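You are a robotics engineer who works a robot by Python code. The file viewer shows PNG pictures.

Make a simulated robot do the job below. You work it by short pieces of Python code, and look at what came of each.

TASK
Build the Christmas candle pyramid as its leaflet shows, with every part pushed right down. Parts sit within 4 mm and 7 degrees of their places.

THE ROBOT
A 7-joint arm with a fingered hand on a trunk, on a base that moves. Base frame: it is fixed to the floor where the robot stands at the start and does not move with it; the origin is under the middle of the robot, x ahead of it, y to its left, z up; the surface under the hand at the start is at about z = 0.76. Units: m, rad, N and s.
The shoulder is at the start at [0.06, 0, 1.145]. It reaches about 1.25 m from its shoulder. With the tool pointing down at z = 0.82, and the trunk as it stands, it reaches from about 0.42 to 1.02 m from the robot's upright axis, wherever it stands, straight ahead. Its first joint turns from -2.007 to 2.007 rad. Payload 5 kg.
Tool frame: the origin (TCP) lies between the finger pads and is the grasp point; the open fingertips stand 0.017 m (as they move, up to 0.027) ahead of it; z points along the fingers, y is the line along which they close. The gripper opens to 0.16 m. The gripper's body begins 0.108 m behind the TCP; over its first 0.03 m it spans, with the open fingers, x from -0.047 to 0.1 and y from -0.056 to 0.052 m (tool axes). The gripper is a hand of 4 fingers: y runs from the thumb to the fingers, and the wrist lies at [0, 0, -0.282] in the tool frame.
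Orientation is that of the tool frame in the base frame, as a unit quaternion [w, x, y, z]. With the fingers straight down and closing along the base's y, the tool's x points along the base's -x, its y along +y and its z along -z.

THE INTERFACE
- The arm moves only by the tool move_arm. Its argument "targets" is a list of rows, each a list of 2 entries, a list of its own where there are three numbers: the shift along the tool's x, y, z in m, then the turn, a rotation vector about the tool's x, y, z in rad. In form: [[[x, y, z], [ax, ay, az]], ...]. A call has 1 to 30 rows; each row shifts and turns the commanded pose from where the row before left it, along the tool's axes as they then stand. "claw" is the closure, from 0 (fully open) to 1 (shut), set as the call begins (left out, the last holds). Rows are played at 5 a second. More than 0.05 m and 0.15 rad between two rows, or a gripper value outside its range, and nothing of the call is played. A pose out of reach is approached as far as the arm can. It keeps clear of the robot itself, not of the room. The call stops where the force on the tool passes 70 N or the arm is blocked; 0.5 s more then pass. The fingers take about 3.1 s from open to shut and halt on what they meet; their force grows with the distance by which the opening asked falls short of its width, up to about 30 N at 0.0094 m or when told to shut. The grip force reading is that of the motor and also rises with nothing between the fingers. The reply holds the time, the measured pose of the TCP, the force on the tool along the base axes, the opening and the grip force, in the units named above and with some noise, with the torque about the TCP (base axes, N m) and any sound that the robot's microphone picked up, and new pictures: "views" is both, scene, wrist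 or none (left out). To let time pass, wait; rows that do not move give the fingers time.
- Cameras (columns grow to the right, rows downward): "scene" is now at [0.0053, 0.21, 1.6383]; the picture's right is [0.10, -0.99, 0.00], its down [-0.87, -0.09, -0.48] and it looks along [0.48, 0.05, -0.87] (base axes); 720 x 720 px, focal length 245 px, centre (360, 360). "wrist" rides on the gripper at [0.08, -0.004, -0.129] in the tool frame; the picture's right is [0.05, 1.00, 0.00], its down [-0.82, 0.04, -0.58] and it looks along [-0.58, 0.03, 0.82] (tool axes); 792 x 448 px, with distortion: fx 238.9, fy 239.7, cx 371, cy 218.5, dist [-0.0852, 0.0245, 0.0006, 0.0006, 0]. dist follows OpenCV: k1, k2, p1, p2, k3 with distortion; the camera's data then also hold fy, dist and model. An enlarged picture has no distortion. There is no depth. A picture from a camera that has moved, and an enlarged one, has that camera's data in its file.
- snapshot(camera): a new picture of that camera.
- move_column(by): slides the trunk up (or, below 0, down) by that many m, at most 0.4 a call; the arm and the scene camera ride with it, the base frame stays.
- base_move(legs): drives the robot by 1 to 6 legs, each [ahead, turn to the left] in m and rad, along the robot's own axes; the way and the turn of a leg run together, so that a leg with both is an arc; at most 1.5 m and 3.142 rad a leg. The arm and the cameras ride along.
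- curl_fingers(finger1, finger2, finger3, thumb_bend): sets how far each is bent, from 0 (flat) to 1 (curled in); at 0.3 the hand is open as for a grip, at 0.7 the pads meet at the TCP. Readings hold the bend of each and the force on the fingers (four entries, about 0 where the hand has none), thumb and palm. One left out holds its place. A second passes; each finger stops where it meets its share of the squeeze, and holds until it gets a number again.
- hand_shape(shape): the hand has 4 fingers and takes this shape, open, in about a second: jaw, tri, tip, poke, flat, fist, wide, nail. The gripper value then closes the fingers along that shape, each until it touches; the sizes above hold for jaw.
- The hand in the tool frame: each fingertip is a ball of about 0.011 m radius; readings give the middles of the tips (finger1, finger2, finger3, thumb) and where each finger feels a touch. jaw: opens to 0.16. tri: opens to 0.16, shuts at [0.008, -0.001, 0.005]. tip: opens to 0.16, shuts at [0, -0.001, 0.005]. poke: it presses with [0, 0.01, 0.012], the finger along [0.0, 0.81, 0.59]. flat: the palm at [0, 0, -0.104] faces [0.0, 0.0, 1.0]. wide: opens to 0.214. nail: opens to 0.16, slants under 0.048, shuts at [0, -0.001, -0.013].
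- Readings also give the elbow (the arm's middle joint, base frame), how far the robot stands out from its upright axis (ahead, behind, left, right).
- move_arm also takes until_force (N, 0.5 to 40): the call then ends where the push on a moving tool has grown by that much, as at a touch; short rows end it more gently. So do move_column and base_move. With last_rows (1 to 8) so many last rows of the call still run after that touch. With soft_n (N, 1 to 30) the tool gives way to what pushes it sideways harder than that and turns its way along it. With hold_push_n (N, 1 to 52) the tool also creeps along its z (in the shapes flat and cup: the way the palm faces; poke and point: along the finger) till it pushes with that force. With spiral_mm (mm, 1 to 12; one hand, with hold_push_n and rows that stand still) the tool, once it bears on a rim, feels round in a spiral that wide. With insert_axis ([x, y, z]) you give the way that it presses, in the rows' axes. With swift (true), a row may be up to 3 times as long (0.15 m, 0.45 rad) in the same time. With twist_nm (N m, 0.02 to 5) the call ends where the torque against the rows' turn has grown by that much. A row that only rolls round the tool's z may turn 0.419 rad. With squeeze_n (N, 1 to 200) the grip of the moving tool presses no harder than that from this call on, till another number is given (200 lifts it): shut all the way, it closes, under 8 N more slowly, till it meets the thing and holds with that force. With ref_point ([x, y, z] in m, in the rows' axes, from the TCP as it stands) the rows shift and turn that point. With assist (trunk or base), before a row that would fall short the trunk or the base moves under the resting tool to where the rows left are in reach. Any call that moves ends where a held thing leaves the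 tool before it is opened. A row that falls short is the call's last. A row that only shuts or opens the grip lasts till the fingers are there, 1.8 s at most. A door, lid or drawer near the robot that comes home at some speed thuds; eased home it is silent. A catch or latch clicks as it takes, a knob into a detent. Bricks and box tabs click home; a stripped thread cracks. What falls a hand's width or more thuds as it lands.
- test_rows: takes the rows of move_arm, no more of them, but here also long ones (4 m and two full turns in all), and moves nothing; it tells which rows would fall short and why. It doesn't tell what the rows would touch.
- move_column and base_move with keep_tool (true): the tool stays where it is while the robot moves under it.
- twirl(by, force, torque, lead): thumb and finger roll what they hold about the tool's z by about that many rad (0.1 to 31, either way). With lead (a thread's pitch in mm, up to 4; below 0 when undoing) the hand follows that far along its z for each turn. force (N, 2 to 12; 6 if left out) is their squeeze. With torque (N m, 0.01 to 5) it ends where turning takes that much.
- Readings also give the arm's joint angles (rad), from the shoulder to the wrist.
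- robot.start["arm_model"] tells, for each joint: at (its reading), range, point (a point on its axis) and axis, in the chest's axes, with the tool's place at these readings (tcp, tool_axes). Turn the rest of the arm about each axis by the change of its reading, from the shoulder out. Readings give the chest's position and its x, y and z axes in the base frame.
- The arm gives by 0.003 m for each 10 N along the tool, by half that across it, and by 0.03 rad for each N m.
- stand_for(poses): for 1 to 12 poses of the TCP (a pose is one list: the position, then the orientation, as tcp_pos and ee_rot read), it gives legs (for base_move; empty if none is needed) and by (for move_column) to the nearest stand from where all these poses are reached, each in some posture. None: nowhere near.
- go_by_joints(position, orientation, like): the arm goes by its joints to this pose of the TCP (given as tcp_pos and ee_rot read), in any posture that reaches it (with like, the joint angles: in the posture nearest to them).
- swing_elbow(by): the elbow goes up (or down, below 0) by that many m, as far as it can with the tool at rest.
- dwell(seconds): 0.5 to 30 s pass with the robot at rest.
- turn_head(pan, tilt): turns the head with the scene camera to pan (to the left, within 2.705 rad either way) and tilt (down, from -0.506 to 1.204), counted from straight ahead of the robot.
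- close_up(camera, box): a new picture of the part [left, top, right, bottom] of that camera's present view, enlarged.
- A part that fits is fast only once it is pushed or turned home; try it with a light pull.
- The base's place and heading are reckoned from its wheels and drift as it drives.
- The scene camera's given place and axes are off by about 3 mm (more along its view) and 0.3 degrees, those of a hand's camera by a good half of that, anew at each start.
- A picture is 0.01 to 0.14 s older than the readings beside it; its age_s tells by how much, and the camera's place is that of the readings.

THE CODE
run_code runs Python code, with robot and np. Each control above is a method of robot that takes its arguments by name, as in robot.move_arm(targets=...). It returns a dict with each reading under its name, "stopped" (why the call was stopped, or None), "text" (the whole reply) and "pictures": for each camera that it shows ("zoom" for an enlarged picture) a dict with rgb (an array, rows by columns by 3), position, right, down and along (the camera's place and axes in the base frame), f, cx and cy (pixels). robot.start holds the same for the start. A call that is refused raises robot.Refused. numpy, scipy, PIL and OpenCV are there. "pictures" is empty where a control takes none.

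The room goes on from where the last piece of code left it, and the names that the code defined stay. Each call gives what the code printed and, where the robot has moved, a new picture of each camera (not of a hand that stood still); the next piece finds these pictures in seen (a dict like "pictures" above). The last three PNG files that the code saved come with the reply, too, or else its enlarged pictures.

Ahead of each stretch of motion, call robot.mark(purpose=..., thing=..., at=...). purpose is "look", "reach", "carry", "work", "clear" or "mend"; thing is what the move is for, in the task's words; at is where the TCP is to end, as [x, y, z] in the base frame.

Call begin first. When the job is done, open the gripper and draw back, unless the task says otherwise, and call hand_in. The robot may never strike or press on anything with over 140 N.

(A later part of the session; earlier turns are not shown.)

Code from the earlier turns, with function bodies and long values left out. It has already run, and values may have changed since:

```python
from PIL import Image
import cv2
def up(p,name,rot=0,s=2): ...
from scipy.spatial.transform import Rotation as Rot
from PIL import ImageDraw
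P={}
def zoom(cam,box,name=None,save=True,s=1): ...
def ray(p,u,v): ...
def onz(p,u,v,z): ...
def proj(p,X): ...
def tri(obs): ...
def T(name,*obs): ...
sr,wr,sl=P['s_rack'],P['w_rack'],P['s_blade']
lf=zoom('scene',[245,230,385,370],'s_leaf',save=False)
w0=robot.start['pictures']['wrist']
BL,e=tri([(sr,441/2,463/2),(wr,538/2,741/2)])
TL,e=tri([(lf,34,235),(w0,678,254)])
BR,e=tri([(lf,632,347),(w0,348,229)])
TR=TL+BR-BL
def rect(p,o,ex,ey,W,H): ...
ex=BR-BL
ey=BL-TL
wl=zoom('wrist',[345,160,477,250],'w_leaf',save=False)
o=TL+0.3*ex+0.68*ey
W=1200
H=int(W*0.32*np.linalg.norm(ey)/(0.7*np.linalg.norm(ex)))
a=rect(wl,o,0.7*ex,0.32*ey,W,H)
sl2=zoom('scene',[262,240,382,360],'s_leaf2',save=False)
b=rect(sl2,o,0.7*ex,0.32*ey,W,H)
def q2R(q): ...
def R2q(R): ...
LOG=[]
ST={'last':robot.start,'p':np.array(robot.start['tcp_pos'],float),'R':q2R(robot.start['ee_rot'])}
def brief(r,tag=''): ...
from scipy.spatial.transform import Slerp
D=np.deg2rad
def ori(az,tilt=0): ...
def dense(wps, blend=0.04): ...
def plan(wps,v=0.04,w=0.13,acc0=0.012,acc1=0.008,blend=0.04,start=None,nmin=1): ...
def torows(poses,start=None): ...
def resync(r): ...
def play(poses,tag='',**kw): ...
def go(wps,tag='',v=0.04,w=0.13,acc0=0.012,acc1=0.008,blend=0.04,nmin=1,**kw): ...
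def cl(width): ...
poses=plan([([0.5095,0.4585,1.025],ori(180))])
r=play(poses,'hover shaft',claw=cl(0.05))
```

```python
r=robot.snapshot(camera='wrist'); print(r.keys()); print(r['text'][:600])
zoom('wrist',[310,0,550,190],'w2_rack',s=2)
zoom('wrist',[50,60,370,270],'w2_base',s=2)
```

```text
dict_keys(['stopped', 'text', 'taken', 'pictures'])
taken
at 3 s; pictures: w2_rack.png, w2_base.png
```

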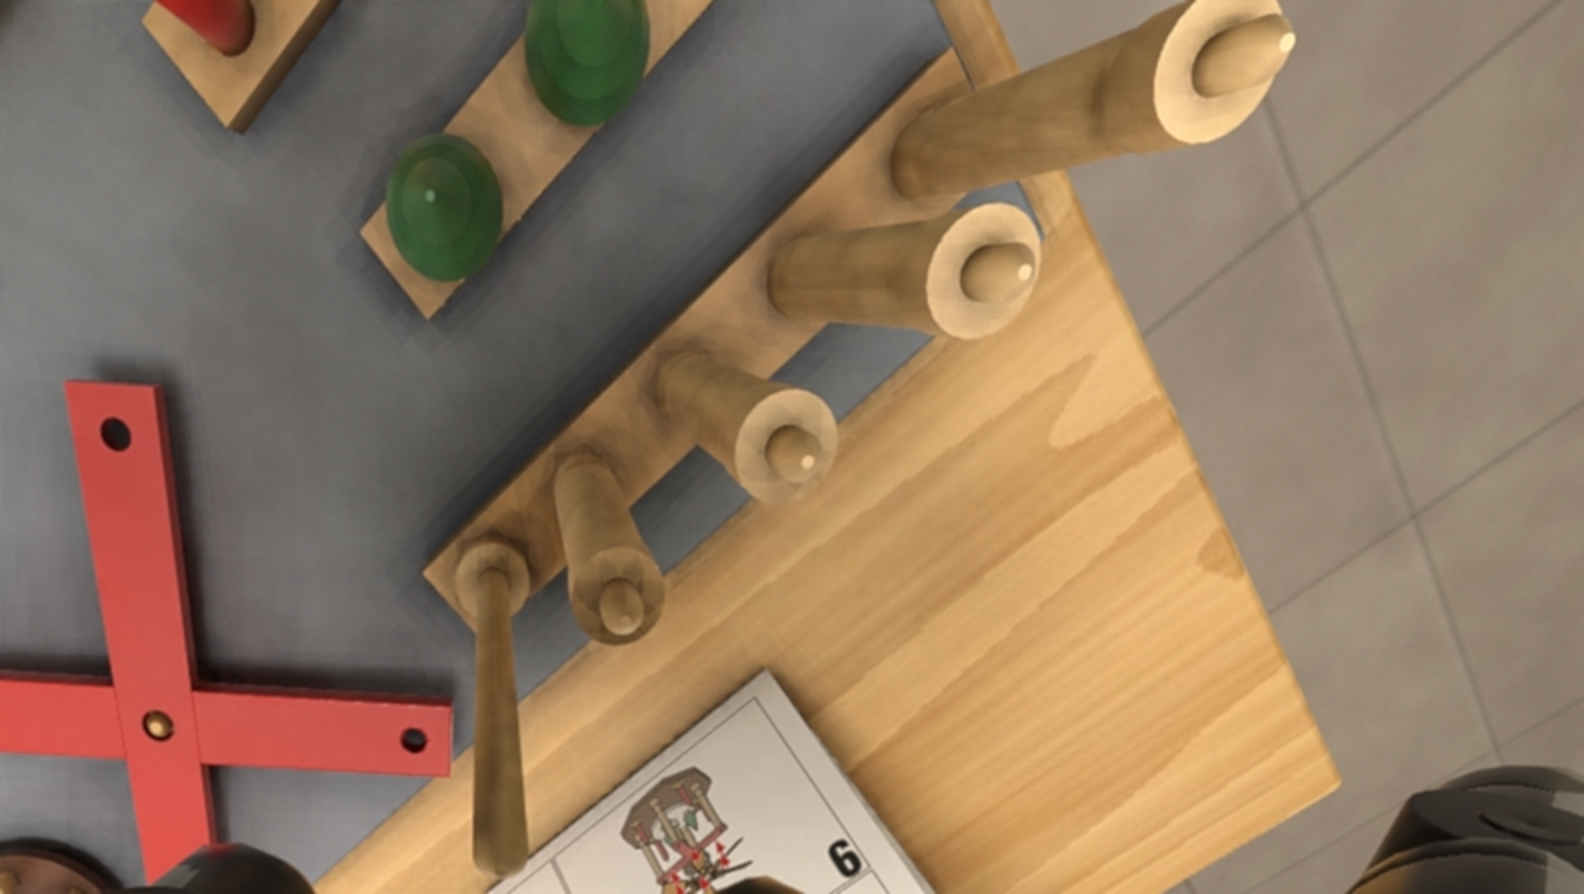

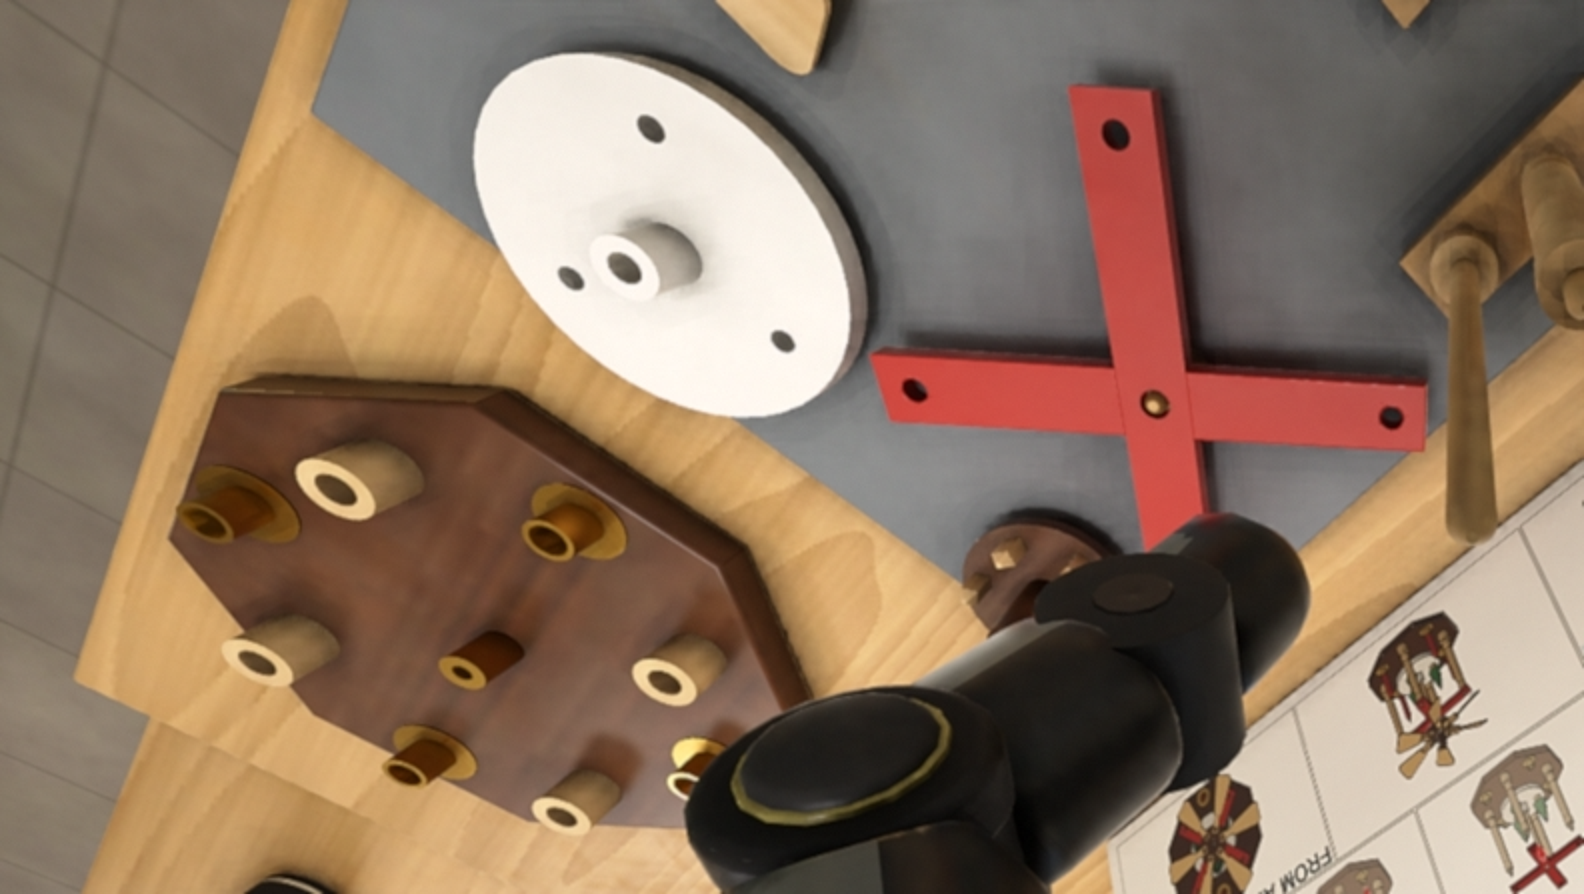

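```python
from scipy.optimize import least_squares,minimize
from scipy.ndimage import map_coordinates,gaussian_filter
def samp(img,uv):
    return np.stack([map_coordinates(img[...,c],[uv[:,1]-0.5,uv[:,0]-0.5],order=1,mode='nearest') for c in range(3)],-1)
def fitcirc(p,X,r,freer=True,arc=None,n=(0,0,1),sig=0.8):
    img=gaussian_filter(p['rgb'].astype(float),(sig,sig,0))
    th=np.linspace(0,2*np.pi,72,endpoint=False) if arc is None else np.linspace(D(arc[0]),D(arc[1]),48)
    n=np.array(n,float);e1=np.cross([0,1,0],n);e1/=np.linalg.norm(e1);e2=np.cross(n,e1)
    U=np.outer(np.cos(th),e1)+np.outer(np.sin(th),e2)
    px=np.linalg.norm(X-p['position'])/p['f']
    def cost(x):
        C=X+(x[0]*e1+x[1]*e2)*px; rr=r+(x[2]*px if freer else 0)
        a=samp(img,proj(p,C+U*(rr+0.8*px)));b=samp(img,proj(p,C+U*(rr-0.8*px)))
        return -np.mean(np.sqrt(np.linalg.norm(a-b,axis=1)+1))
    s=minimize(cost,[0,0,0],method='Nelder-Mead',options=dict(initial_simplex=np.vstack([np.zeros(3),np.eye(3)*1.0]),xatol=0.02,fatol=1e-4))
    C=X+(s.x[0]*e1+s.x[1]*e2)*px
    return C,r+(s.x[2]*px if freer else 0),-s.fun
OBS=[]  # (point name, pic name, u, v)
def addo(name,pic,u,v,z=None,r=None,s=2):
    p=P[pic];u/=s;v/=s
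    if r:
        C,rr,q=fitcirc(p,onz(p,u,v,z),r); u2,v2=proj(p,C)
        if np.hypot(u2-u,v2-v)<2.5: u,v=u2,v2
        else: print('far',name,pic,u2-u,v2-v)
        RAD.setdefault(name,[]).append(round(rr*2000,1))
    OBS.append((name,pic,u,v))
RAD={}
for nm,z,r,ob in [
 ('sN',.794,.0072,[('s_base',752,728),('w_base',627,275),('w2_base',335,489)]),
 ('sR',.794,.0072,[('s_base',1002,544),('w_base',443,549),('w2_base',258,662)]),
 ('sL',.794,.0072,[('s_base',495,500),('w_base',1019,580),('w2_base',665,683)]),
 ('sF',.794,.0072,[('s_base',743,331),('w2_base',562,817)]),
 ('cNL',.790,.008,[('s_base',548,668),('w_base',902,356),('w2_base',547,541)]),
 ('cNR',.790,.008,[('s_base',949,704),('w_base',419,328),('w2_base',204,522)]),
 ('cFL',.790,.008,[('s_base',554,367),('w_base',1006,748)]),
 ('cFR',.790,.008,[('s_base',931,398),('w2_base',407,772)]),
 ('ctr',.795,.004,[('s_base',747,522),('w2_base',463,673)]),
 ('dH',.807,.0055,[('s_base',260,903),('w_mid',481,328),('w2_base',624,267)]),
 ('d1',.785,.004,[('s_base',175,855),('w_mid',601,428),('w2_base',783,341)]),
 ('d2',.785,.004,[('s_base',374,921),('w_mid',387,353),('w2_base',571,278)]),
 ('d3',.785,.004,[('s_base',214,1037),('w_mid',518,174),('w2_base',651,128)]),
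 ('xL',.793,.0047,[('s_rack',798,389),('w_mid',1257,516),('w2_rack',413,740),('w2_base',1391,418)]),
 ('xR',.793,.0047,[('s_rack',1320,437),('w_mid',742,483),('w2_base',915,390)]),
 ('xF',.793,.0047,[('s_rack',1094,203),('w_mid',976,746)]),
 ('xN',.793,.0047,[('s_rack',1018,641),('w_mid',1036,177),('w2_rack',116,433),('w2_base',1115,134)]),
 ('xC',.793,.0057,[('s_rack',1058,412),('w_mid',1002,501),('w2_rack',157,725),('w2_base',1155,404)]),
 ('k1s',.932,.011,[('s_rack',503,343),('w_rack',808,449),('w2_rack',617,596)]),
 ('k2s',.932,.011,[('s_rack',382,416),('w_rack',1114,215),('w2_rack',786,446)]),
 ('k3s',.932,.011,[('s_rack',258,489),('w2_rack',984,271)]),
 ('k4s',.932,.011,[('s_rack',132,565),('w2_rack',1218,62)]),
 ('collar',.795,.012,[('s_rack',692,516),('w_rack',245,581),('w2_rack',492,581)]),
 ('k1t',0,None,[('s_rack',488,309),('w_rack',892,452),('w2_rack',624,624)]),
 ('k2t',0,None,[('s_rack',366,381),('w_rack',1227,202),('w2_rack',807,462)]),
 ('k3t',0,None,[('s_rack',239,456),('w2_rack',1024,271)]),
 ('k4t',0,None,[('s_rack',109,533),('w2_rack',1287,42)]),
 ('shaft',0,None,[('s_rack',554,130),('w_rack',837,741)]),
 ('t1',0,None,[('s_rack',657,692),('w2_rack',430,195)]),
 ('matA',0,None,[('s_base',619,1102),('w_mid',117,167),('w2_base',313,113)]),
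 ('rackA',0,None,[('s_rack',769,538),('w_rack',127,573),('w2_rack',424,573)]),
 ('track',0,None,[('s_rack',727,731),('w_rack',207,196),('w2_rack',429,318)]),
 ('crack',0,None,[('s_rack',867,850),('w2_rack',229,128)]),
 ]:
    for pic,u,v in ob: addo(nm,pic,u,v,z,r)
print(RAD)
LEVEL=[['sN','sR','sL','sF'],['cNL','cNR','cFL','cFR'],['d1','d2','d3'],['xL','xR','xF','xN','xC'],['k1s','k2s','k3s','k4s'],['k1t','k2t','k3t','k4t']]
CAL={'s':np.zeros(6),'w':np.zeros(6)}
def corr(p,c):
    M=np.array([p['right'],p['down'],p['along']]).T
    U,_,Vt=np.linalg.svd(M);M=U@Vt
    M2=M@Rot.from_rotvec(c[3:]).as_matrix(); q=dict(p)
    q['position']=p['position']+M@c[:3]; q['right'],q['down'],q['along']=M2.T
    return q
def kind(p): return 's' if p['position'][2]>1.4 else 'w'
def C_(p): 
    if isinstance(p,str): p=P[p]
    return corr(p,CAL[kind(p)])
PT={}
def bundle(verbose=True):
    names=sorted({o[0] for o in OBS}); pics=sorted({o[1] for o in OBS})
    key={k:(kind(P[k]),)+tuple(np.round(P[k]['position'],3)) for k in pics}; views=sorted(set(key.values()))
    X0=np.array([PT[n] if n in PT else tri([(C_(o[1]),o[2],o[3]) for o in OBS if o[0]==n])[0] for n in names])
    idx={k:[i for i,o in enumerate(OBS) if o[1]==k] for k in pics}
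    ni=np.array([names.index(o[0]) for o in OBS]); uv=np.array([o[2:] for o in OBS]); nv=len(views)
    def f(x):
        cs={'s':x[:6],'w':x[6:12]}; V=x[12:12+6*nv].reshape(nv,6); X=x[12+6*nv:].reshape(-1,3); res=np.zeros((len(OBS),2))
        for k in pics:
            q=corr(P[k],cs[kind(P[k])]+V[views.index(key[k])]); res[idx[k]]=(proj(q,X[ni[idx[k]]])-uv[idx[k]])/0.5
        pr=np.r_[x[:3]/np.array([.002,.002,.004]),x[3:6]/.004,x[6:9]/np.array([.0013,.0013,.0022]),x[9:12]/.0025,(V[:,:3]/.0002).ravel(),(V[:,3:]/.0004).ravel()]
        lv=[(X[[names.index(n) for n in g],2]-X[[names.index(n) for n in g],2].mean())/.0002 for g in LEVEL]
        return np.r_[res.ravel(),pr,np.concatenate(lv)]
    s=least_squares(f,np.r_[CAL['s'],CAL['w'],np.zeros(6*nv),X0.ravel()],x_scale=1e-3,loss='soft_l1',f_scale=2)
    CAL['s'],CAL['w']=s.x[:6],s.x[6:12]
    for n,X in zip(names,s.x[12+6*nv:].reshape(-1,3)): PT[n]=X
    cov=np.linalg.inv(s.jac.T@s.jac); sd=np.sqrt(np.diag(cov))
    res=s.fun[:2*len(OBS)].reshape(-1,2)*0.5
    print('rms px',np.sqrt((res**2).mean()),'scene',CAL['s']*1000,'sd',np.round(sd[:6]*1000,1),'\nwrist',CAL['w']*1000,'sd',np.round(sd[6:12]*1000,1))
    print('bad',[(o[0],o[1],np.round(e,1).tolist()) for o,e in zip(OBS,res) if np.abs(e).max()>1.3])
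    if verbose:
        for n in names: print(n,PT[n],end=' | ')
bundle()
```

```text
far k3s w2_rack 4.100090402535557 0.6354784734731993
{'sN': [np.float64(14.2), np.float64(14.1), np.float64(13.7)], 'sR': [np.float64(14.2), np.float64(14.0), np.float64(13.6)], 'sL': [np.float64(14.1), np.float64(13.9), np.float64(13.7)], 'sF': [np.float64(14.1), np.float64(13.5)], 'cNL': [np.float64(14.4), np.float64(14.2), np.float64(13.7)], 'cNR': [np.float64(14.4), np.float64(16.8), np.float64(16.6)], 'cFL': [np.float64(14.4), np.float64(16.4)], 'cFR': [np.float64(14.3), np.float64(17.4)], 'ctr': [np.float64(8.0), np.float64(7.2)], 'dH': [np.float64(10.4), np.float64(10.4), np.float64(10.1)], 'd1': [np.float64(8.3), np.float64(8.0), np.float64(8.0)], 'd2': [np.float64(8.3), np.float64(8.0), np.float64(8.1)], 'd3': [np.float64(8.3), np.float64(8.2), np.float64(8.0)], 'xL': [np.float64(9.1), np.float64(9.2), np.float64(9.1), np.float64(9.1)], 'xR': [np.float64(9.3), np.float64(9.2), np.float64(8.8)], 'xF': [np.float64(8.9), np.float64(8.7)], 'xN': [np.float64(9.1), np.float64(9.1), np.float64(8.9), np.float64(8.8)], 'xC': [np.float64(11.5), np.float64(11.2), np.float64(11.2), np.float64(11.3)], 'k1s': [np.float64(19.0), np.float64(19.2), np.float64(19.0)], 'k2s': [np.float64(19.0), np.float64(19.2), np.float64(19.2)], 'k3s': [np.float64(19.0), np.float64(21.5)], 'k4s': [np.float64(18.9), np.float64(19.3)], 'collar': [np.float64(24.0), np.float64(24.2), np.float64(24.3)]}
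rms px 0.2572220313870989 scene [ 1.3467 -3.7569  4.9534 -0.274  -0.7216 -2.177 ] sd [1.6 1.9 2.6 2.  1.8 1.6] 
wrist [ 0.4686 -1.2281 -1.8309 -3.4091 -3.7818 -1.3358] sd [1.2 1.4 2.2 2.  1.7 1.4]
bad [('cNR', 's_base', [0.0, 1.3])]
cFL [0.7696 0.0718 0.7995] | cFR [ 0.7688 -0.0667  0.7995] | cNL [0.6322 0.0723 0.7995] | cNR [ 0.6297 -0.0657  0.7997] | collar [0.5064 0.4503 0.8023] | crack [0.3971 0.3745 0.7872] | ctr [0.7008 0.0026 0.8033] | d1 [0.5462 0.1962 0.792 ] | d2 [0.5272 0.1279 0.792 ] | d3 [0.4776 0.1784 0.7919] | dH [0.5169 0.1675 0.8139] | k1s [0.4778 0.4776 0.936 ] | k1t [0.4778 0.4774 0.9543] | k2s [0.4498 0.5059 0.9361] | k2t [0.4498 0.5057 0.9542] | k3s [0.4216 0.5342 0.9361] | k3t [0.4217 0.534  0.9542] | k4s [0.3939 0.5626 0.936 ] | k4t [0.394  0.5624 0.9542] | matA [0.4816 0.0418 0.7664] | rackA [0.5068 0.4265 0.7898] | sF [0.7906 0.002  0.8034] | sL [0.7015 0.0923 0.8033] | sN [0.6111 0.0033 0.8033] | sR [ 0.7002 -0.0871  0.8034] | shaft [0.5082 0.4556 0.9986] | t1 [0.412  0.4336 0.8541] | track [0.4375 0.4282 0.7813] | xC [0.5603 0.3347 0.8001] | xF [0.6502 0.334  0.8001] | xL [0.5609 0.4244 0.8001] | xN [0.4705 0.3354 0.8001] | xR [0.5596 0.2449 0.8001] |
at 3 s; pictures: none, as the robot has not moved
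```

```python
def align(a,b):
    a=np.array(a,float)/np.linalg.norm(a);b=np.array(b,float)/np.linalg.norm(b);c=np.cross(a,b);s=np.linalg.norm(c)
    return Rot.from_rotvec(c/s*np.arctan2(s,a@b)) if s>1e-9 else Rot.identity()
def tips(r=None):
    r=r or ST['last']; ft=np.array(r['fingertips']); return ft[1],ft[3]
def mid(r=None):
    r=r or ST['last']; a,b=tips(r); return np.array(r['tcp_pos'])+q2R(r['ee_rot']).apply((a+b)/2)
def still(n=1,tag='',**kw):
    r=robot.move_arm(targets=[[[0,0,0],[0,0,0]]]*n,**kw); brief(r,tag); return r
ax=PT['shaft']-PT['collar'];ax/=np.linalg.norm(ax)
g=PT['shaft']-ax*0.04
Rg=align([0,0,1],ax)*ori(180)
tcp=g-Rg.apply([0,-0.0015,0.005])
print(g,tcp)
r=go([(tcp+[0.001,0,0],Rg)],'down',claw=cl(0.032)); print(tips(),mid())
zoom('wrist',[300,150,440,260],'a',s=1)
```

```text
[0.5078 0.4545 0.9586] [0.5079 0.4561 0.9636]
down t 4.8 tcp [0.5077 0.4561 0.9636] err_mm [-1.2 -0.  -0. ] rot_mrad [-1. -1.  0.] F [0.1, 0.7, -0.1] Tq [0.02, -0.01, -0.02] w 0.033 gf 0.2 ff [0.0, 0.1, 0.0, 0.0, 0.1, 0.0] stop None
(array([-0.0005,  0.026 ,  0.0059]), array([ 0.0002, -0.0295,  0.0052])) [0.5078 0.4542 0.9581]
at 5 s; pictures: scene, wrist, a.png
```

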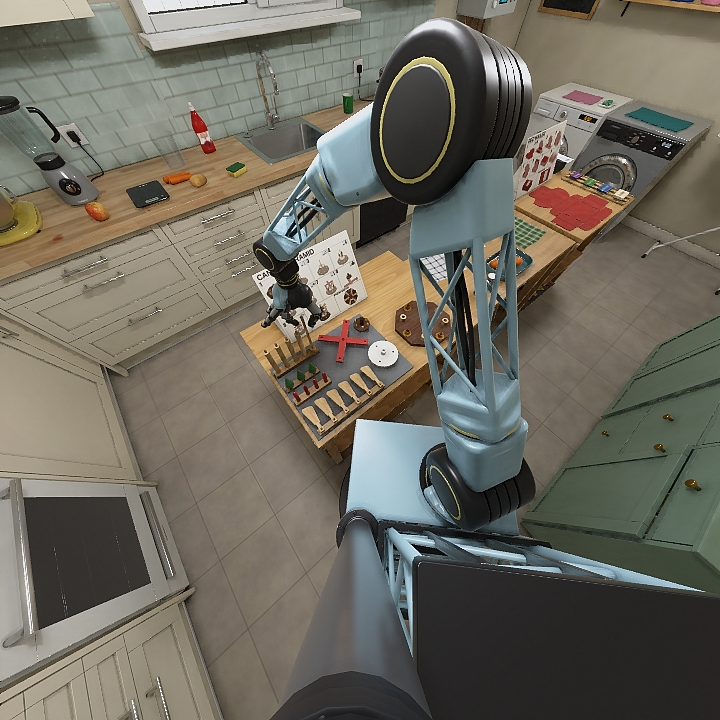

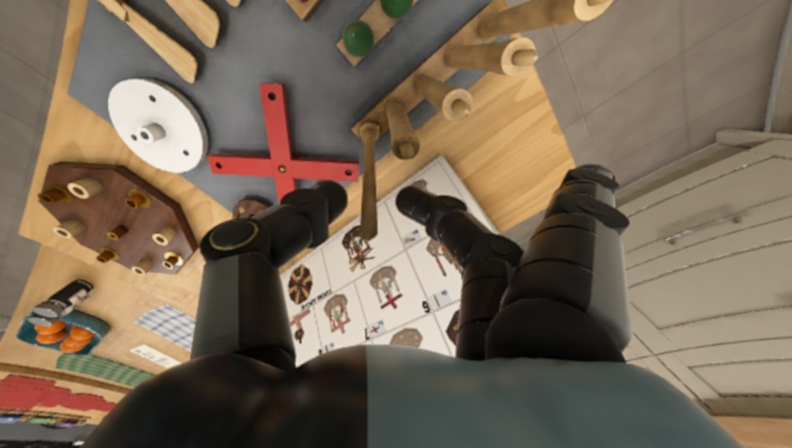

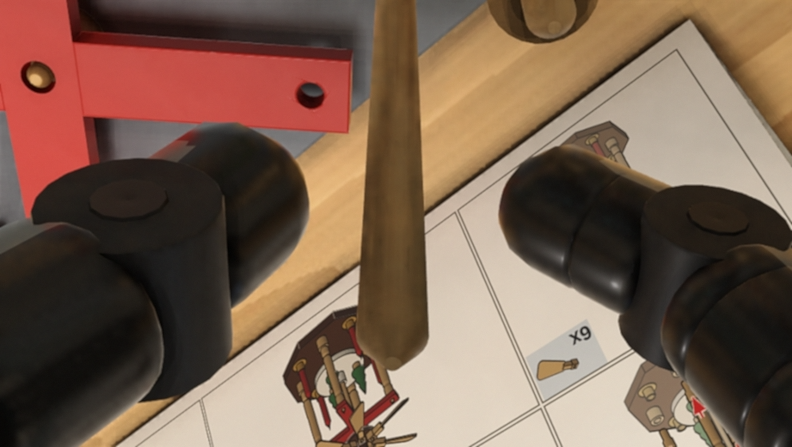

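```python
def draw(p,circ=(),pts=(),spheres=(),lines=(),s=1,name='a',crop=None,ret=False):
    q=C_(p); im=Image.fromarray(q['rgb']).resize((int(q['rgb'].shape[1]*s),int(q['rgb'].shape[0]*s)),Image.BICUBIC); d=ImageDraw.Draw(im)
    th=np.linspace(0,2*np.pi,40,endpoint=False)
    for C,r in circ:
        for u,v in proj(q,np.array(C)+r*np.c_[np.cos(th),np.sin(th),0*th])*s: d.ellipse([u-1,v-1,u+.5,v+.5],fill=(0,255,255))
    for C,r in spheres:
        n=C-q['position'];n/=np.linalg.norm(n);e1=np.cross(n,[0.3,1,0]);e1/=np.linalg.norm(e1);e2=np.cross(n,e1)
        for u,v in proj(q,C+r*(np.outer(np.cos(th),e1)+np.outer(np.sin(th),e2)))*s: d.ellipse([u-1,v-1,u+.5,v+.5],fill=(255,255,0))
    for X in pts:
        u,v=proj(q,np.array(X))*s; d.line([u-4,v,u+4,v],fill=(0,255,0)); d.line([u,v-4,u,v+4],fill=(0,255,0))
    for A,B in lines:
        a=proj(q,np.array(A))*s;b=proj(q,np.array(B))*s; d.line([*a,*b],fill=(0,255,0))
    if crop: im=im.crop(crop)
    if ret: return im
    im.save(name+'.png')
def tipsW(r=None):
    r=r or ST['last']; return [np.array(r['tcp_pos'])+q2R(r['ee_rot']).apply(t) for t in tips(r)]
P['w3']=P['a']
draw('w3',circ=[(PT['xL'],.0046),(PT['xC'],.0057)],pts=[PT['shaft']],spheres=[(t,.011) for t in tipsW()],s=1.5)
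```

```text
at 5 s; pictures: a.png
```

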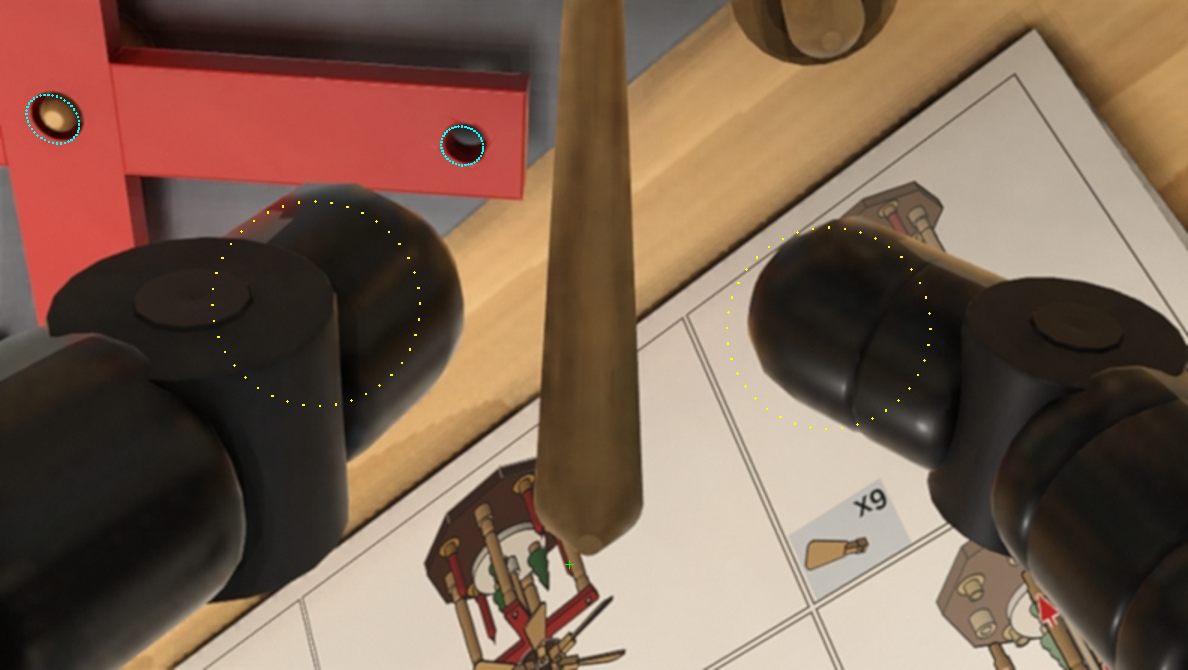

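```python
RN={'sN':.007,'sR':.007,'sL':.007,'sF':.007,'cNL':.0071,'cNR':.0071,'cFL':.0071,'cFR':.0071,'ctr':.0039,'dH':.0052,'d1':.0041,'d2':.0041,'d3':.0041,'xL':.0045,'xR':.0045,'xF':.0045,'xN':.0045,'xC':.0056,'k1s':.0095,'k2s':.0095,'k3s':.0095,'k4s':.0095,'collar':.012}
def autoobs(pic,names,tol=3.0,add=True,qmin=4.5):
    q=C_(pic);H,W=q['rgb'].shape[:2];out=[]
    for n in names:
        u,v=proj(q,PT[n]); m=RN[n]*q['f']/np.linalg.norm(PT[n]-q['position'])*1.6+3
        if not(m<u<W-m and m<v<H-m): continue
        C,rr,ql=fitcirc(q,PT[n],RN[n]); u2,v2=proj(q,C)
        ok=np.hypot(u2-u,v2-v)<tol and abs(rr-RN[n])<0.0005 and ql>qmin
        out.append((n,round(u2-u,1),round(v2-v,1),round(rr*2000,1),round(ql,1),'ok' if ok else 'NO'))
        if ok and add: OBS.append((n,pic,u2,v2))
    print(pic,[' '.join(map(str,o)) for o in out])
OBS[:]=[o for o in OBS if not(o[0]=='k3s' and o[1]=='w2_rack')]
autoobs('w2_rack',['k3s'])
autoobs('w3',['xL','xC'])
OBS.append(('shaft','w3',589/1.5,544/1.5)); OBS.append(('k1t','w3',831/1.5,41/1.5))
zoom('wrist',[400,0,620,125],'w3b',save=False); autoobs('w3b',['k2s','k3s','k4s'],tol=5)
zoom('wrist',[100,70,320,195],'w3c',save=False); autoobs('w3c',['dH','d1','d2','d3','xR','xN','xC'],tol=5)
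zoom('wrist',[20,150,240,275],'w3d',save=False); autoobs('w3d',['sN','sR','sL','sF','ctr'],tol=5)
bundle()
draw('w3',circ=[(PT['xL'],.0046),(PT['xC'],.0057)],pts=[PT['shaft']],spheres=[(t,.011) for t in tipsW()],s=1)
```

```text
w2_rack ['k3s -0.9 0.9 18.8 8.8 ok']
w3 ['xL 2.1 -1.7 9.2 8.1 ok', 'xC 2.4 1.2 9.2 6.7 NO']
w3b ['k3s 1.5 0.5 18.6 7.5 ok']
w3c ['dH 3.3 -2.5 10.2 12.6 ok', 'd1 2.5 -2.2 8.2 13.5 ok', 'd2 2.9 -2.3 8.2 13.4 ok', 'd3 3.8 -2.2 8.2 14.0 ok', 'xR 2.5 -2.1 8.9 9.9 ok', 'xN 3.4 -1.6 9.0 9.5 ok', 'xC 2.3 -1.9 11.1 9.5 ok']
w3d ['sN 2.1 -2.5 13.9 12.6 ok', 'sR 0.8 -2.1 13.8 12.2 ok', 'sL 1.3 -1.8 13.8 12.1 ok', 'ctr 1.0 -1.9 7.8 9.6 ok']
rms px 0.2757928002352824 scene [ 0.7801 -2.5542  2.6742 -0.1595  0.8781 -2.7063] sd [1.5 1.7 2.4 1.8 1.7 1.6] 
wrist [-0.0015 -1.0733 -1.066  -2.7441 -4.0452 -1.8879] sd [1.2 1.3 2.  1.7 1.5 1.4]
bad [('cNR', 's_base', [0.0, 1.4])]
cFL [0.7715 0.0699 0.797 ] | cFR [ 0.7709 -0.0694  0.797 ] | cNL [0.6334 0.0703 0.797 ] | cNR [ 0.631  -0.0684  0.7971] | collar [0.507  0.4503 0.7992] | crack [0.397  0.374  0.7844] | ctr [0.7023 0.0004 0.801 ] | d1 [0.5469 0.1948 0.7893] | d2 [0.5279 0.1262 0.7893] | d3 [0.478  0.177  0.7892] | dH [0.5176 0.166  0.8113] | k1s [0.4783 0.4779 0.9335] | k1t [0.4783 0.4778 0.9518] | k2s [0.4502 0.5065 0.9336] | k2t [0.4502 0.5063 0.9518] | k3s [0.4222 0.535  0.9335] | k3t [0.4219 0.5348 0.9518] | k4s [0.3939 0.5635 0.9335] | k4t [0.3939 0.5634 0.9517] | matA [0.482  0.0397 0.7638] | rackA [0.5074 0.4264 0.7867] | sF [ 0.7926 -0.0002  0.801 ] | sL [0.703  0.0905 0.801 ] | sN [0.6121 0.001  0.801 ] | sR [ 0.7017 -0.0898  0.8011] | shaft [0.509  0.4566 0.9954] | t1 [0.4121 0.4335 0.8515] | track [0.4377 0.4281 0.7782] | xC [0.5612 0.334  0.7972] | xF [0.6515 0.3334 0.7972] | xL [0.5619 0.4243 0.7973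] | xN [0.4709 0.3348 0.7972] | xR [0.5605 0.2437 0.7973] |
at 5 s; pictures: a.png
```

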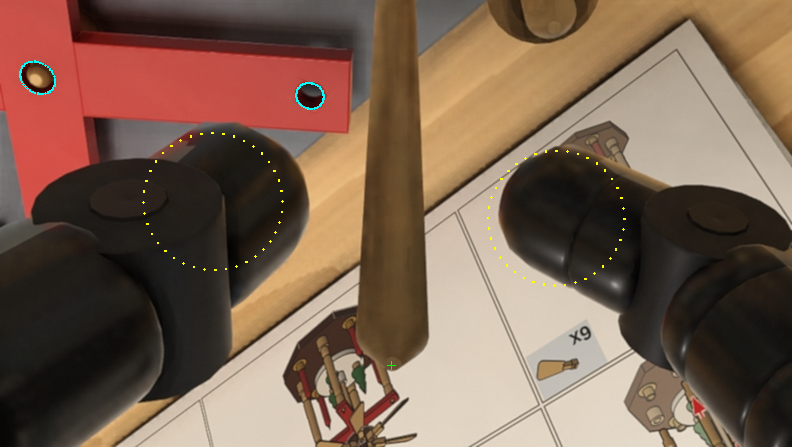

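```python
r=play([(ST['p']+[0.0007,0,0],ST['R'])]+[(ST['p']+[0.0007,0,0],ST['R'])]*4,'close',claw=1,squeeze_n=20); print(tips(),mid(),r['bend']); print(r['text'])
zoom('wrist',[300,110,440,250],'a',s=1)
```

```text
close t 7.3 tcp [0.5093 0.457  0.9642] err_mm [-0.3  0.9  0.6] rot_mrad [ 1. -1.  2.] F [0.1, 0.4, -0.9] Tq [0.0, -0.04, 0.01] w 0.0065 gf 19.6 ff [0.1, 16.9, 0.0, 0.1, 16.8, 0.0] stop None
(array([0.0006, 0.0108, 0.0045]), array([ 0.0002, -0.0152,  0.0032])) [0.5089 0.4547 0.9604] [0.18, 0.7, 0.18, 0.68]
time: 7.3
tcp_pos: [0.5093, 0.457, 0.9642]
ee_rot: [-0.004, -0.001, 1.0, -0.013]
force: [0.1, 0.4, -0.9]
mean force: [0.09, 0.11, -0.05]
wrist_torque: [0.0, -0.04, 0.01]
width: 0.0065
grasp_force: 19.6
shape: tip
bend: [0.18, 0.7, 0.18, 0.68]
finger forces: [0.1, 16.9, 0.0, 0.1, 16.8, 0.0]
fingertips: [[0.0299, 0.1032, 0.0022], [0.0006, 0.0108, 0.0045], [-0.0301, 0.103, 0.002], [0.0002, -0.0152, 0.0032]]
touch: [-, [0.0019, 0.0042, 0.0049], -, [0.0015, -0.0054, 0.0031]]
joint angles: [-0.464, 0.586, 0.438, 1.831, -0.34, 0.824, -0.492]
elbow: [0.3288, 0.1531, 1.5392]
joints allow a turn about the tool's z of: [4.712, -3.142]
trunk travel left (down, up): [-0.5, 0.49]
robot x, y, heading: [0.0049, 0.0022, 0.001]
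stands out: [0.575, 0.31, 0.573, 0.35]
chest position: [0.0004, 0.0011, 1.1457]
chest axes: [[1.0, 0.0, -0.0001], [0.0, 1.0, -0.0003], [0.0001, 0.0003, 1.0]]
head pan, tilt: [0.101, 1.065]
at 7 s; pictures: scene, wrist, a.png
```

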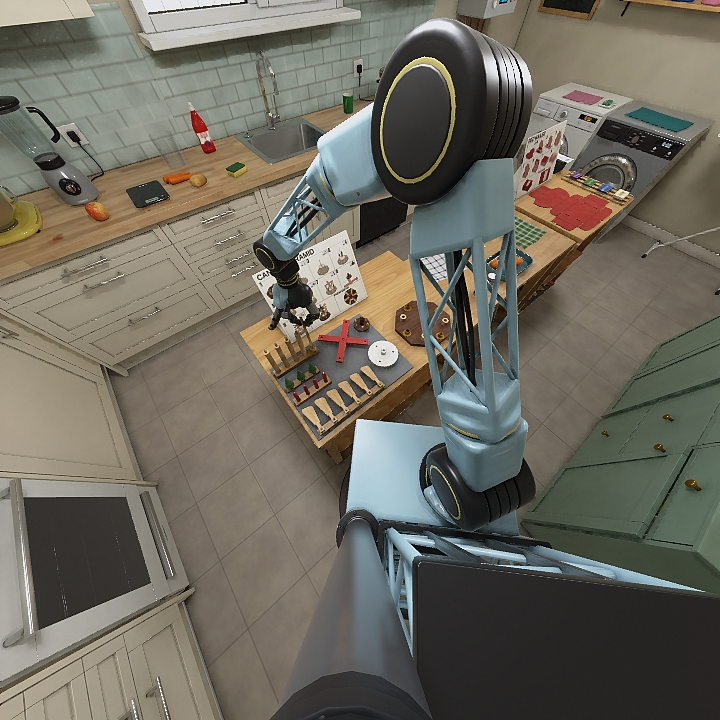

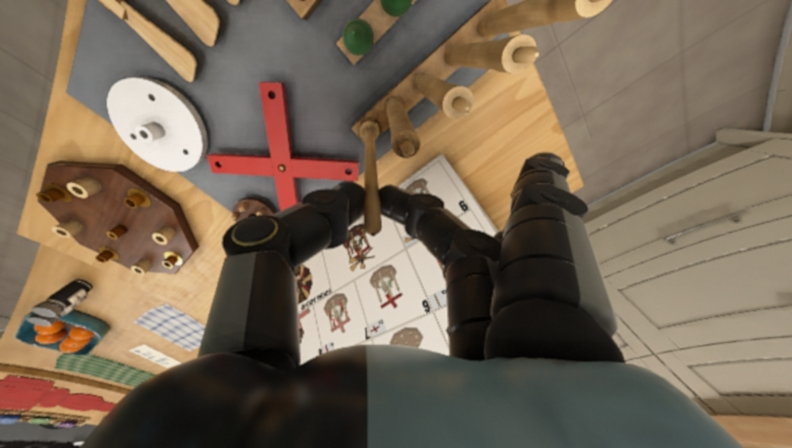

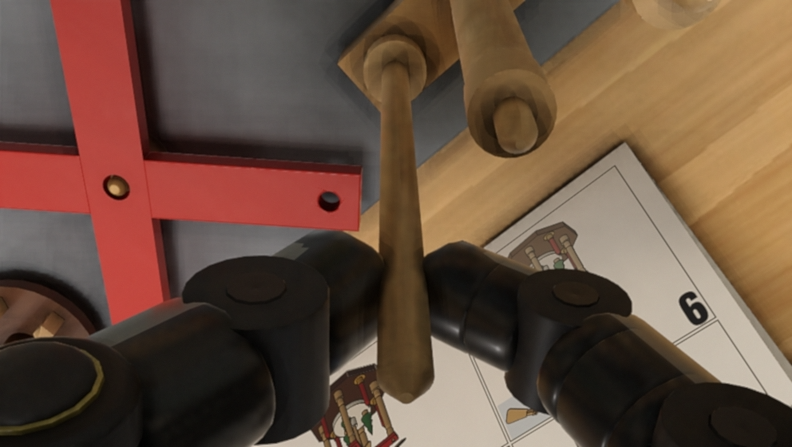

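```python
robot.mark(purpose='carry',thing='shaft',at=[0.704,0.001,0.98])
p0=ST['p'].copy()
r=go([(p0+[0,0,0.04],ST['R'],0.005),(p0+[0,0,0.105],ori(180),0.05),([0.704,0.001,1.06],ori(180),0.04),([0.704,0.001,1.014],ori(180))],'carry',v=0.04,acc0=0.006)
print(r['text'].split('touch:')[1].split('\n')[0],r['joint angles'])
def zoomat(cam,X,name,half=None,save=True,s=1):
    p=robot.snapshot(camera=cam)['pictures'][cam]
    u,v=proj(C_(p),np.array(X))
    if cam=='scene': h=half or 60; box=[u-h,v-h,u+h,v+h]; W,H=720,720
    else: h=half or 66; box=[u-h,v-h*448/792,u+h,v+h*448/792]; W,H=792,448
    box=np.array(box); box[[0,2]]+=max(0,-box[0])-max(0,box[2]-W); box[[1,3]]+=max(0,-box[1])-max(0,box[3]-H)
    return zoom(cam,box,name,save,s)
zoomat('scene',[0.702,0,0.88],'s4',s=1.5); zoomat('wrist',[0.702,0,0.81],'w4',half=90,s=1.5)
```

```text
carry t 11.9 tcp [ 0.7054 -0.0001  1.0136] err_mm [ 1.4 -1.1 -0.4] rot_mrad [-2.  0.  2.] F [0.6, -0.4, -0.9] Tq [0.02, -0.01, -0.01] w 0.006 gf 20.1 ff [0.0, 16.4, 0.0, 0.1, 16.5, 0.1] stop None
 [-, [0.0023, 0.0033, 0.0056], -, [0.0018, -0.0046, 0.0041]] [0.265, 0.506, 0.346, 1.808, -0.22, 0.866, -1.389]
at 12 s; pictures: scene, wrist, s4.png, w4.png
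```

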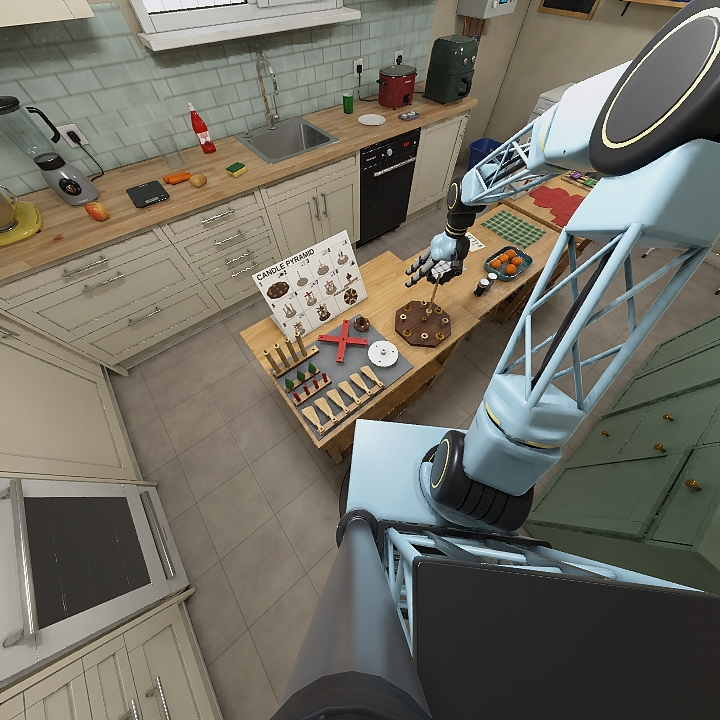

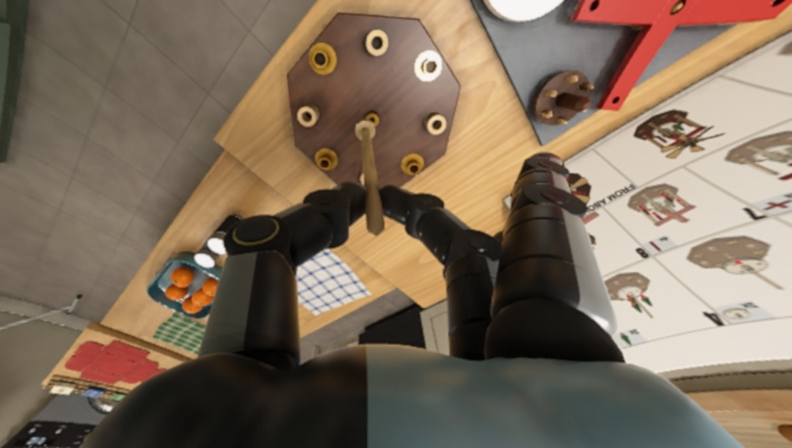

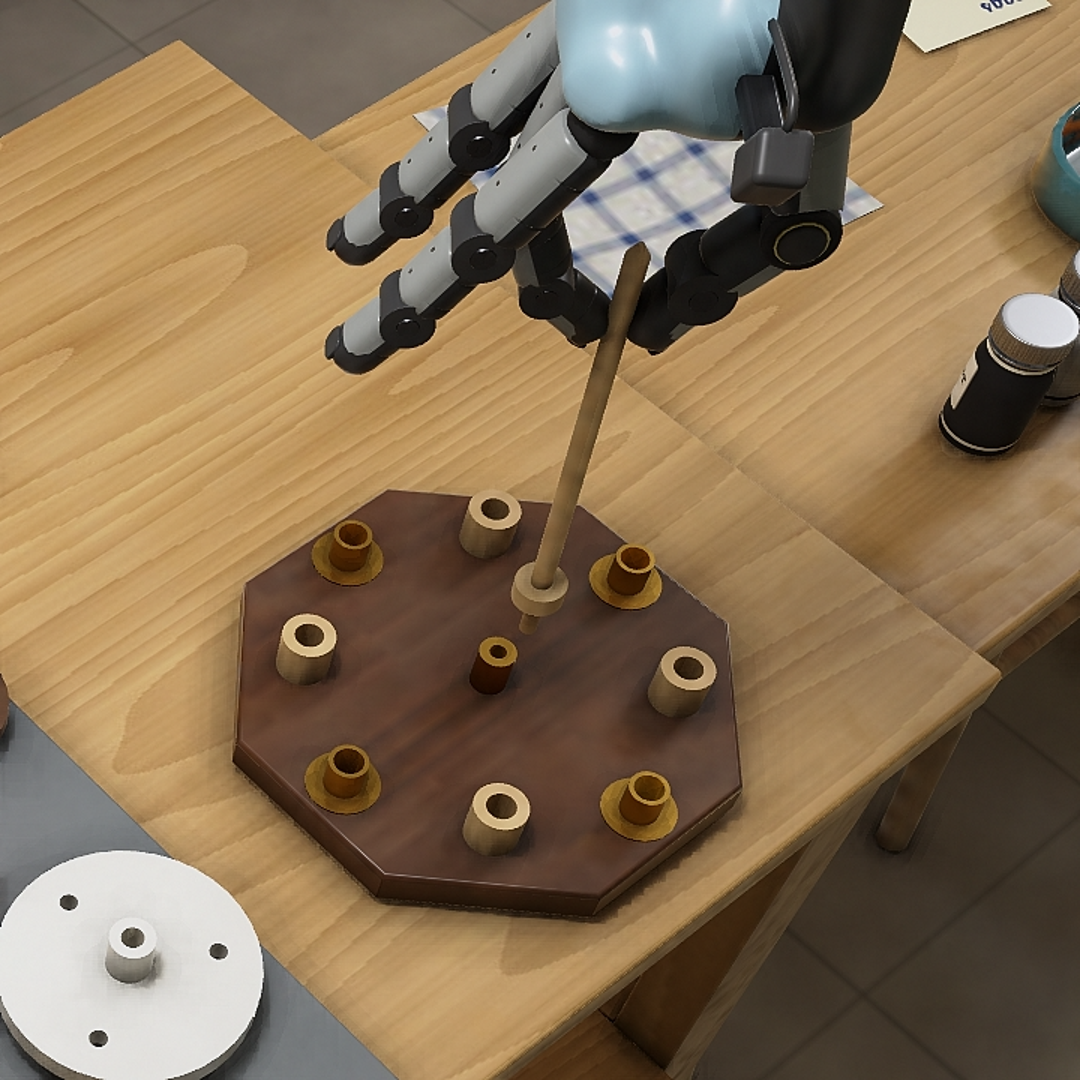

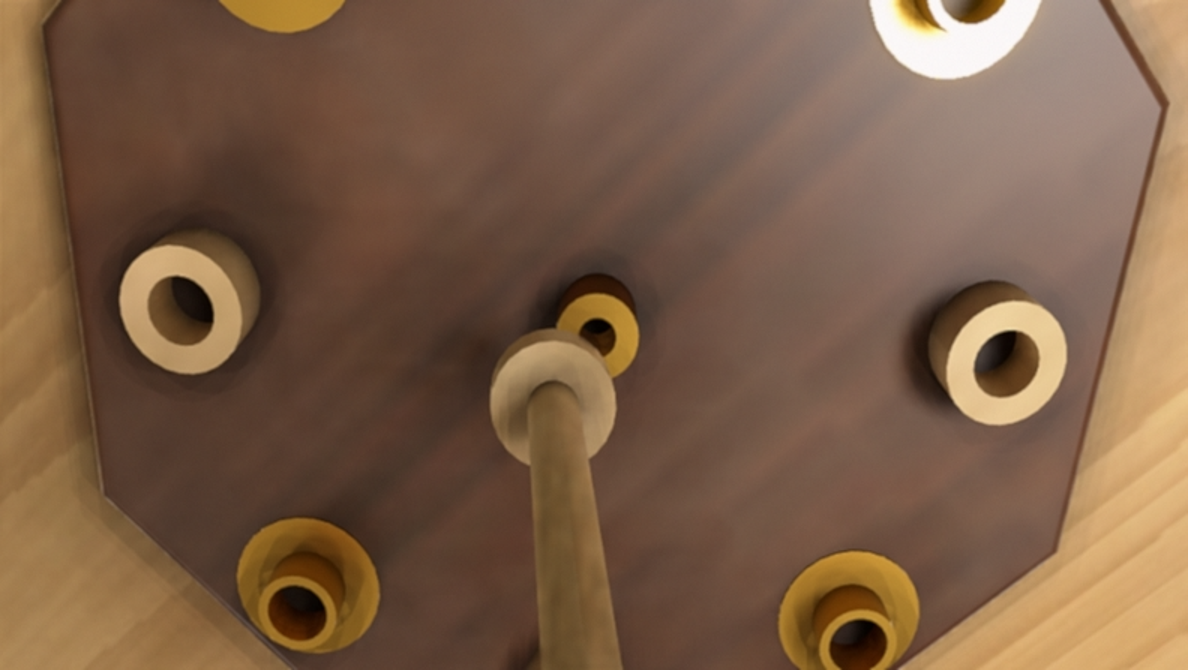

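```python
autoobs('w4',['sR','sL','cFR'],tol=6)
zoom('wrist',[290,10,470,112],'w4b',save=False); autoobs('w4b',['sN','cNR','cNL'],tol=6)
zoom('wrist',[490,0,710,125],'w4c',save=False); autoobs('w4c',['xR','xC','xF'],tol=6)
bundle(False); print({k:PT[k] for k in ['ctr','sN','sF','sL','sR']})
zoom('wrist',[305,170,445,250],'w4d',s=1)
def tric(obs,z0,r):
    o=[]
    for pic,u,v in obs:
        q=C_(pic); C,rr,ql=fitcirc(q,onz(q,u,v,z0),r); o.append((q,*proj(q,C))); print(pic,round(rr*2000,1),round(ql,1),np.round(proj(q,C)-[u,v],1))
    return tri(o)
col,e=tric([('s4',540/1.5,585/1.5),('w4',553/1.5,403/1.5)],0.849,.012); print(col,e)
print(onz(C_('s4'),526/1.5,633/1.5,0.82))
```

```text
w4 ['sR 2.3 -0.2 14.1 10.5 ok', 'sL 0.3 -0.9 14.1 11.7 ok', 'cFR 1.6 0.3 14.2 8.7 ok']
w4b ['sN 1.2 0.7 14.1 12.9 ok', 'cNR -2.5 7.3 16.4 7.5 NO', 'cNL 0.6 0.0 14.2 13.3 ok']
w4c ['xR 1.2 -1.2 9.1 10.5 ok', 'xC 0.3 -1.7 11.3 11.9 ok', 'xF 0.9 -2.0 9.0 11.8 ok']
rms px 0.2750725089252527 scene [ 0.9063 -2.8114  3.2549 -0.5246  0.156  -2.4279] sd [1.5 1.6 2.2 1.6 1.4 0.9] 
wrist [-0.0128 -1.1661 -1.3066 -2.4426 -3.0413 -1.2549] sd [1.2 1.3 2.1 1.4 0.8 0.7]
bad [('cNR', 's_base', [0.0, 1.5])]
{'ctr': array([0.7018, 0.0012, 0.8009]), 'sN': array([0.6119, 0.0017, 0.8008]), 'sF': array([0.7921, 0.0006, 0.8008]), 'sL': array([0.7025, 0.0911, 0.8008]), 'sR': array([ 0.7013, -0.0889,  0.8009])}
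s4 24.2 6.8 [ 1.  -2.2]
w4 24.1 7.0 [0.1 3.1]
[ 0.7036 -0.0073  0.8505] [np.float64(0.1), np.float64(0.1)]
[ 0.6985 -0.0074  0.82  ]
at 12 s; pictures: w4d.png
```

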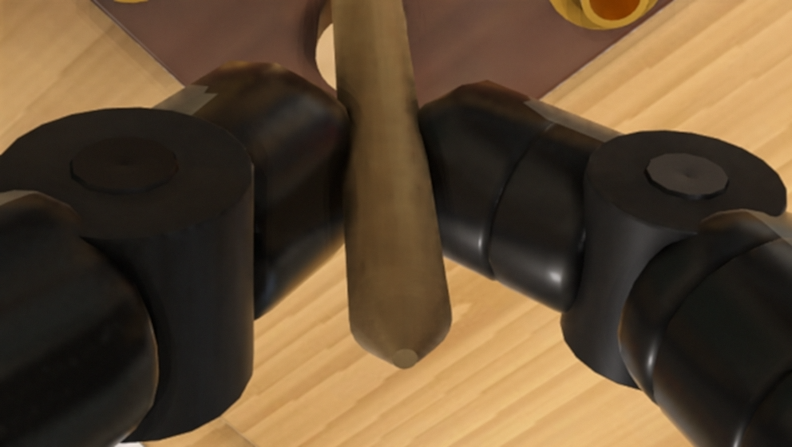

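```python
top,e=tri([(C_('s4'),641/1.5,244/1.5),(C_('w4d'),404,358)]); print(top,e)
ax=top-col; print(np.linalg.norm(ax)); ax/=np.linalg.norm(ax); print(ax)
# pin end along axis
o,d=ray(C_('s4'),526/1.5,631/1.5); t=np.linalg.lstsq(np.c_[d,ax],col-o,rcond=None)[0]; pin=col-ax*t[1]; print('pin',pin,t[1])
def meas(r=None):
    r=r or ST['last']; return np.array(r['tcp_pos'],float),q2R(r['ee_rot'])
def totool(X,r=None):
    p,R=meas(r); return R.inv().apply(np.array(X)-p)
pin_t=totool(pin); pm,Rm=meas(); Rn=align(ax,[0,0,1])*Rm
tgt=PT['ctr']+[0,0,0.004]-Rn.apply(pin_t); print(pin_t,tgt)
r=go([(tgt,Rn)],'align',acc0=0.004,acc1=0.003)
zoomat('scene',[0.702,0,0.88],'s5',save=False); zoomat('wrist',[0.702,0,0.81],'w5',save=False)
def crop(pic,X,h,s,**kw):
    u,v=proj(C_(pic),np.array(X))*s
    return draw(pic,s=s,crop=(int(u-h),int(v-h),int(u+h),int(v+h)),ret=True,**kw)
def side(ims,name='a'):
    W=sum(i.width for i in ims);H=max(i.height for i in ims);o=Image.new('RGB',(W,H));x=0
    for i in ims:o.paste(i,(x,0));x+=i.width
    o.save(name+'.png')
c=PT['ctr'];L=t[1]
side([crop('s5',c+[0,0,.015],220,5,circ=[(c+[0,0,.004+L],.012)],pts=[c+[0,0,.004]]),crop('w5',c+[0,0,.015],220,2.5,circ=[(c+[0,0,.004+L],.012)])])
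```

```text
[0.7024 0.0031 1.0458] [np.float64(0.0), np.float64(0.0)]
0.1955693834213597
[-0.0062  0.0529  0.9986]
pin [ 0.7038 -0.0091  0.815 ] 0.03552574250323494
[ 0.0016 -0.0086  0.1986] [ 0.7047 -0.0003  1.0036]
align t 13.2 tcp [0.7056 0.0021 1.0032] err_mm [ 0.9  2.4 -0.4] rot_mrad [ 1. -0.  2.] F [0.1, 0.4, -0.2] Tq [-0.03, -0.04, 0.01] w 0.006 gf 20.2 ff [0.0, 16.4, 0.1, 0.0, 16.4, 0.0] stop None
at 13 s; pictures: scene, wrist, a.png
```

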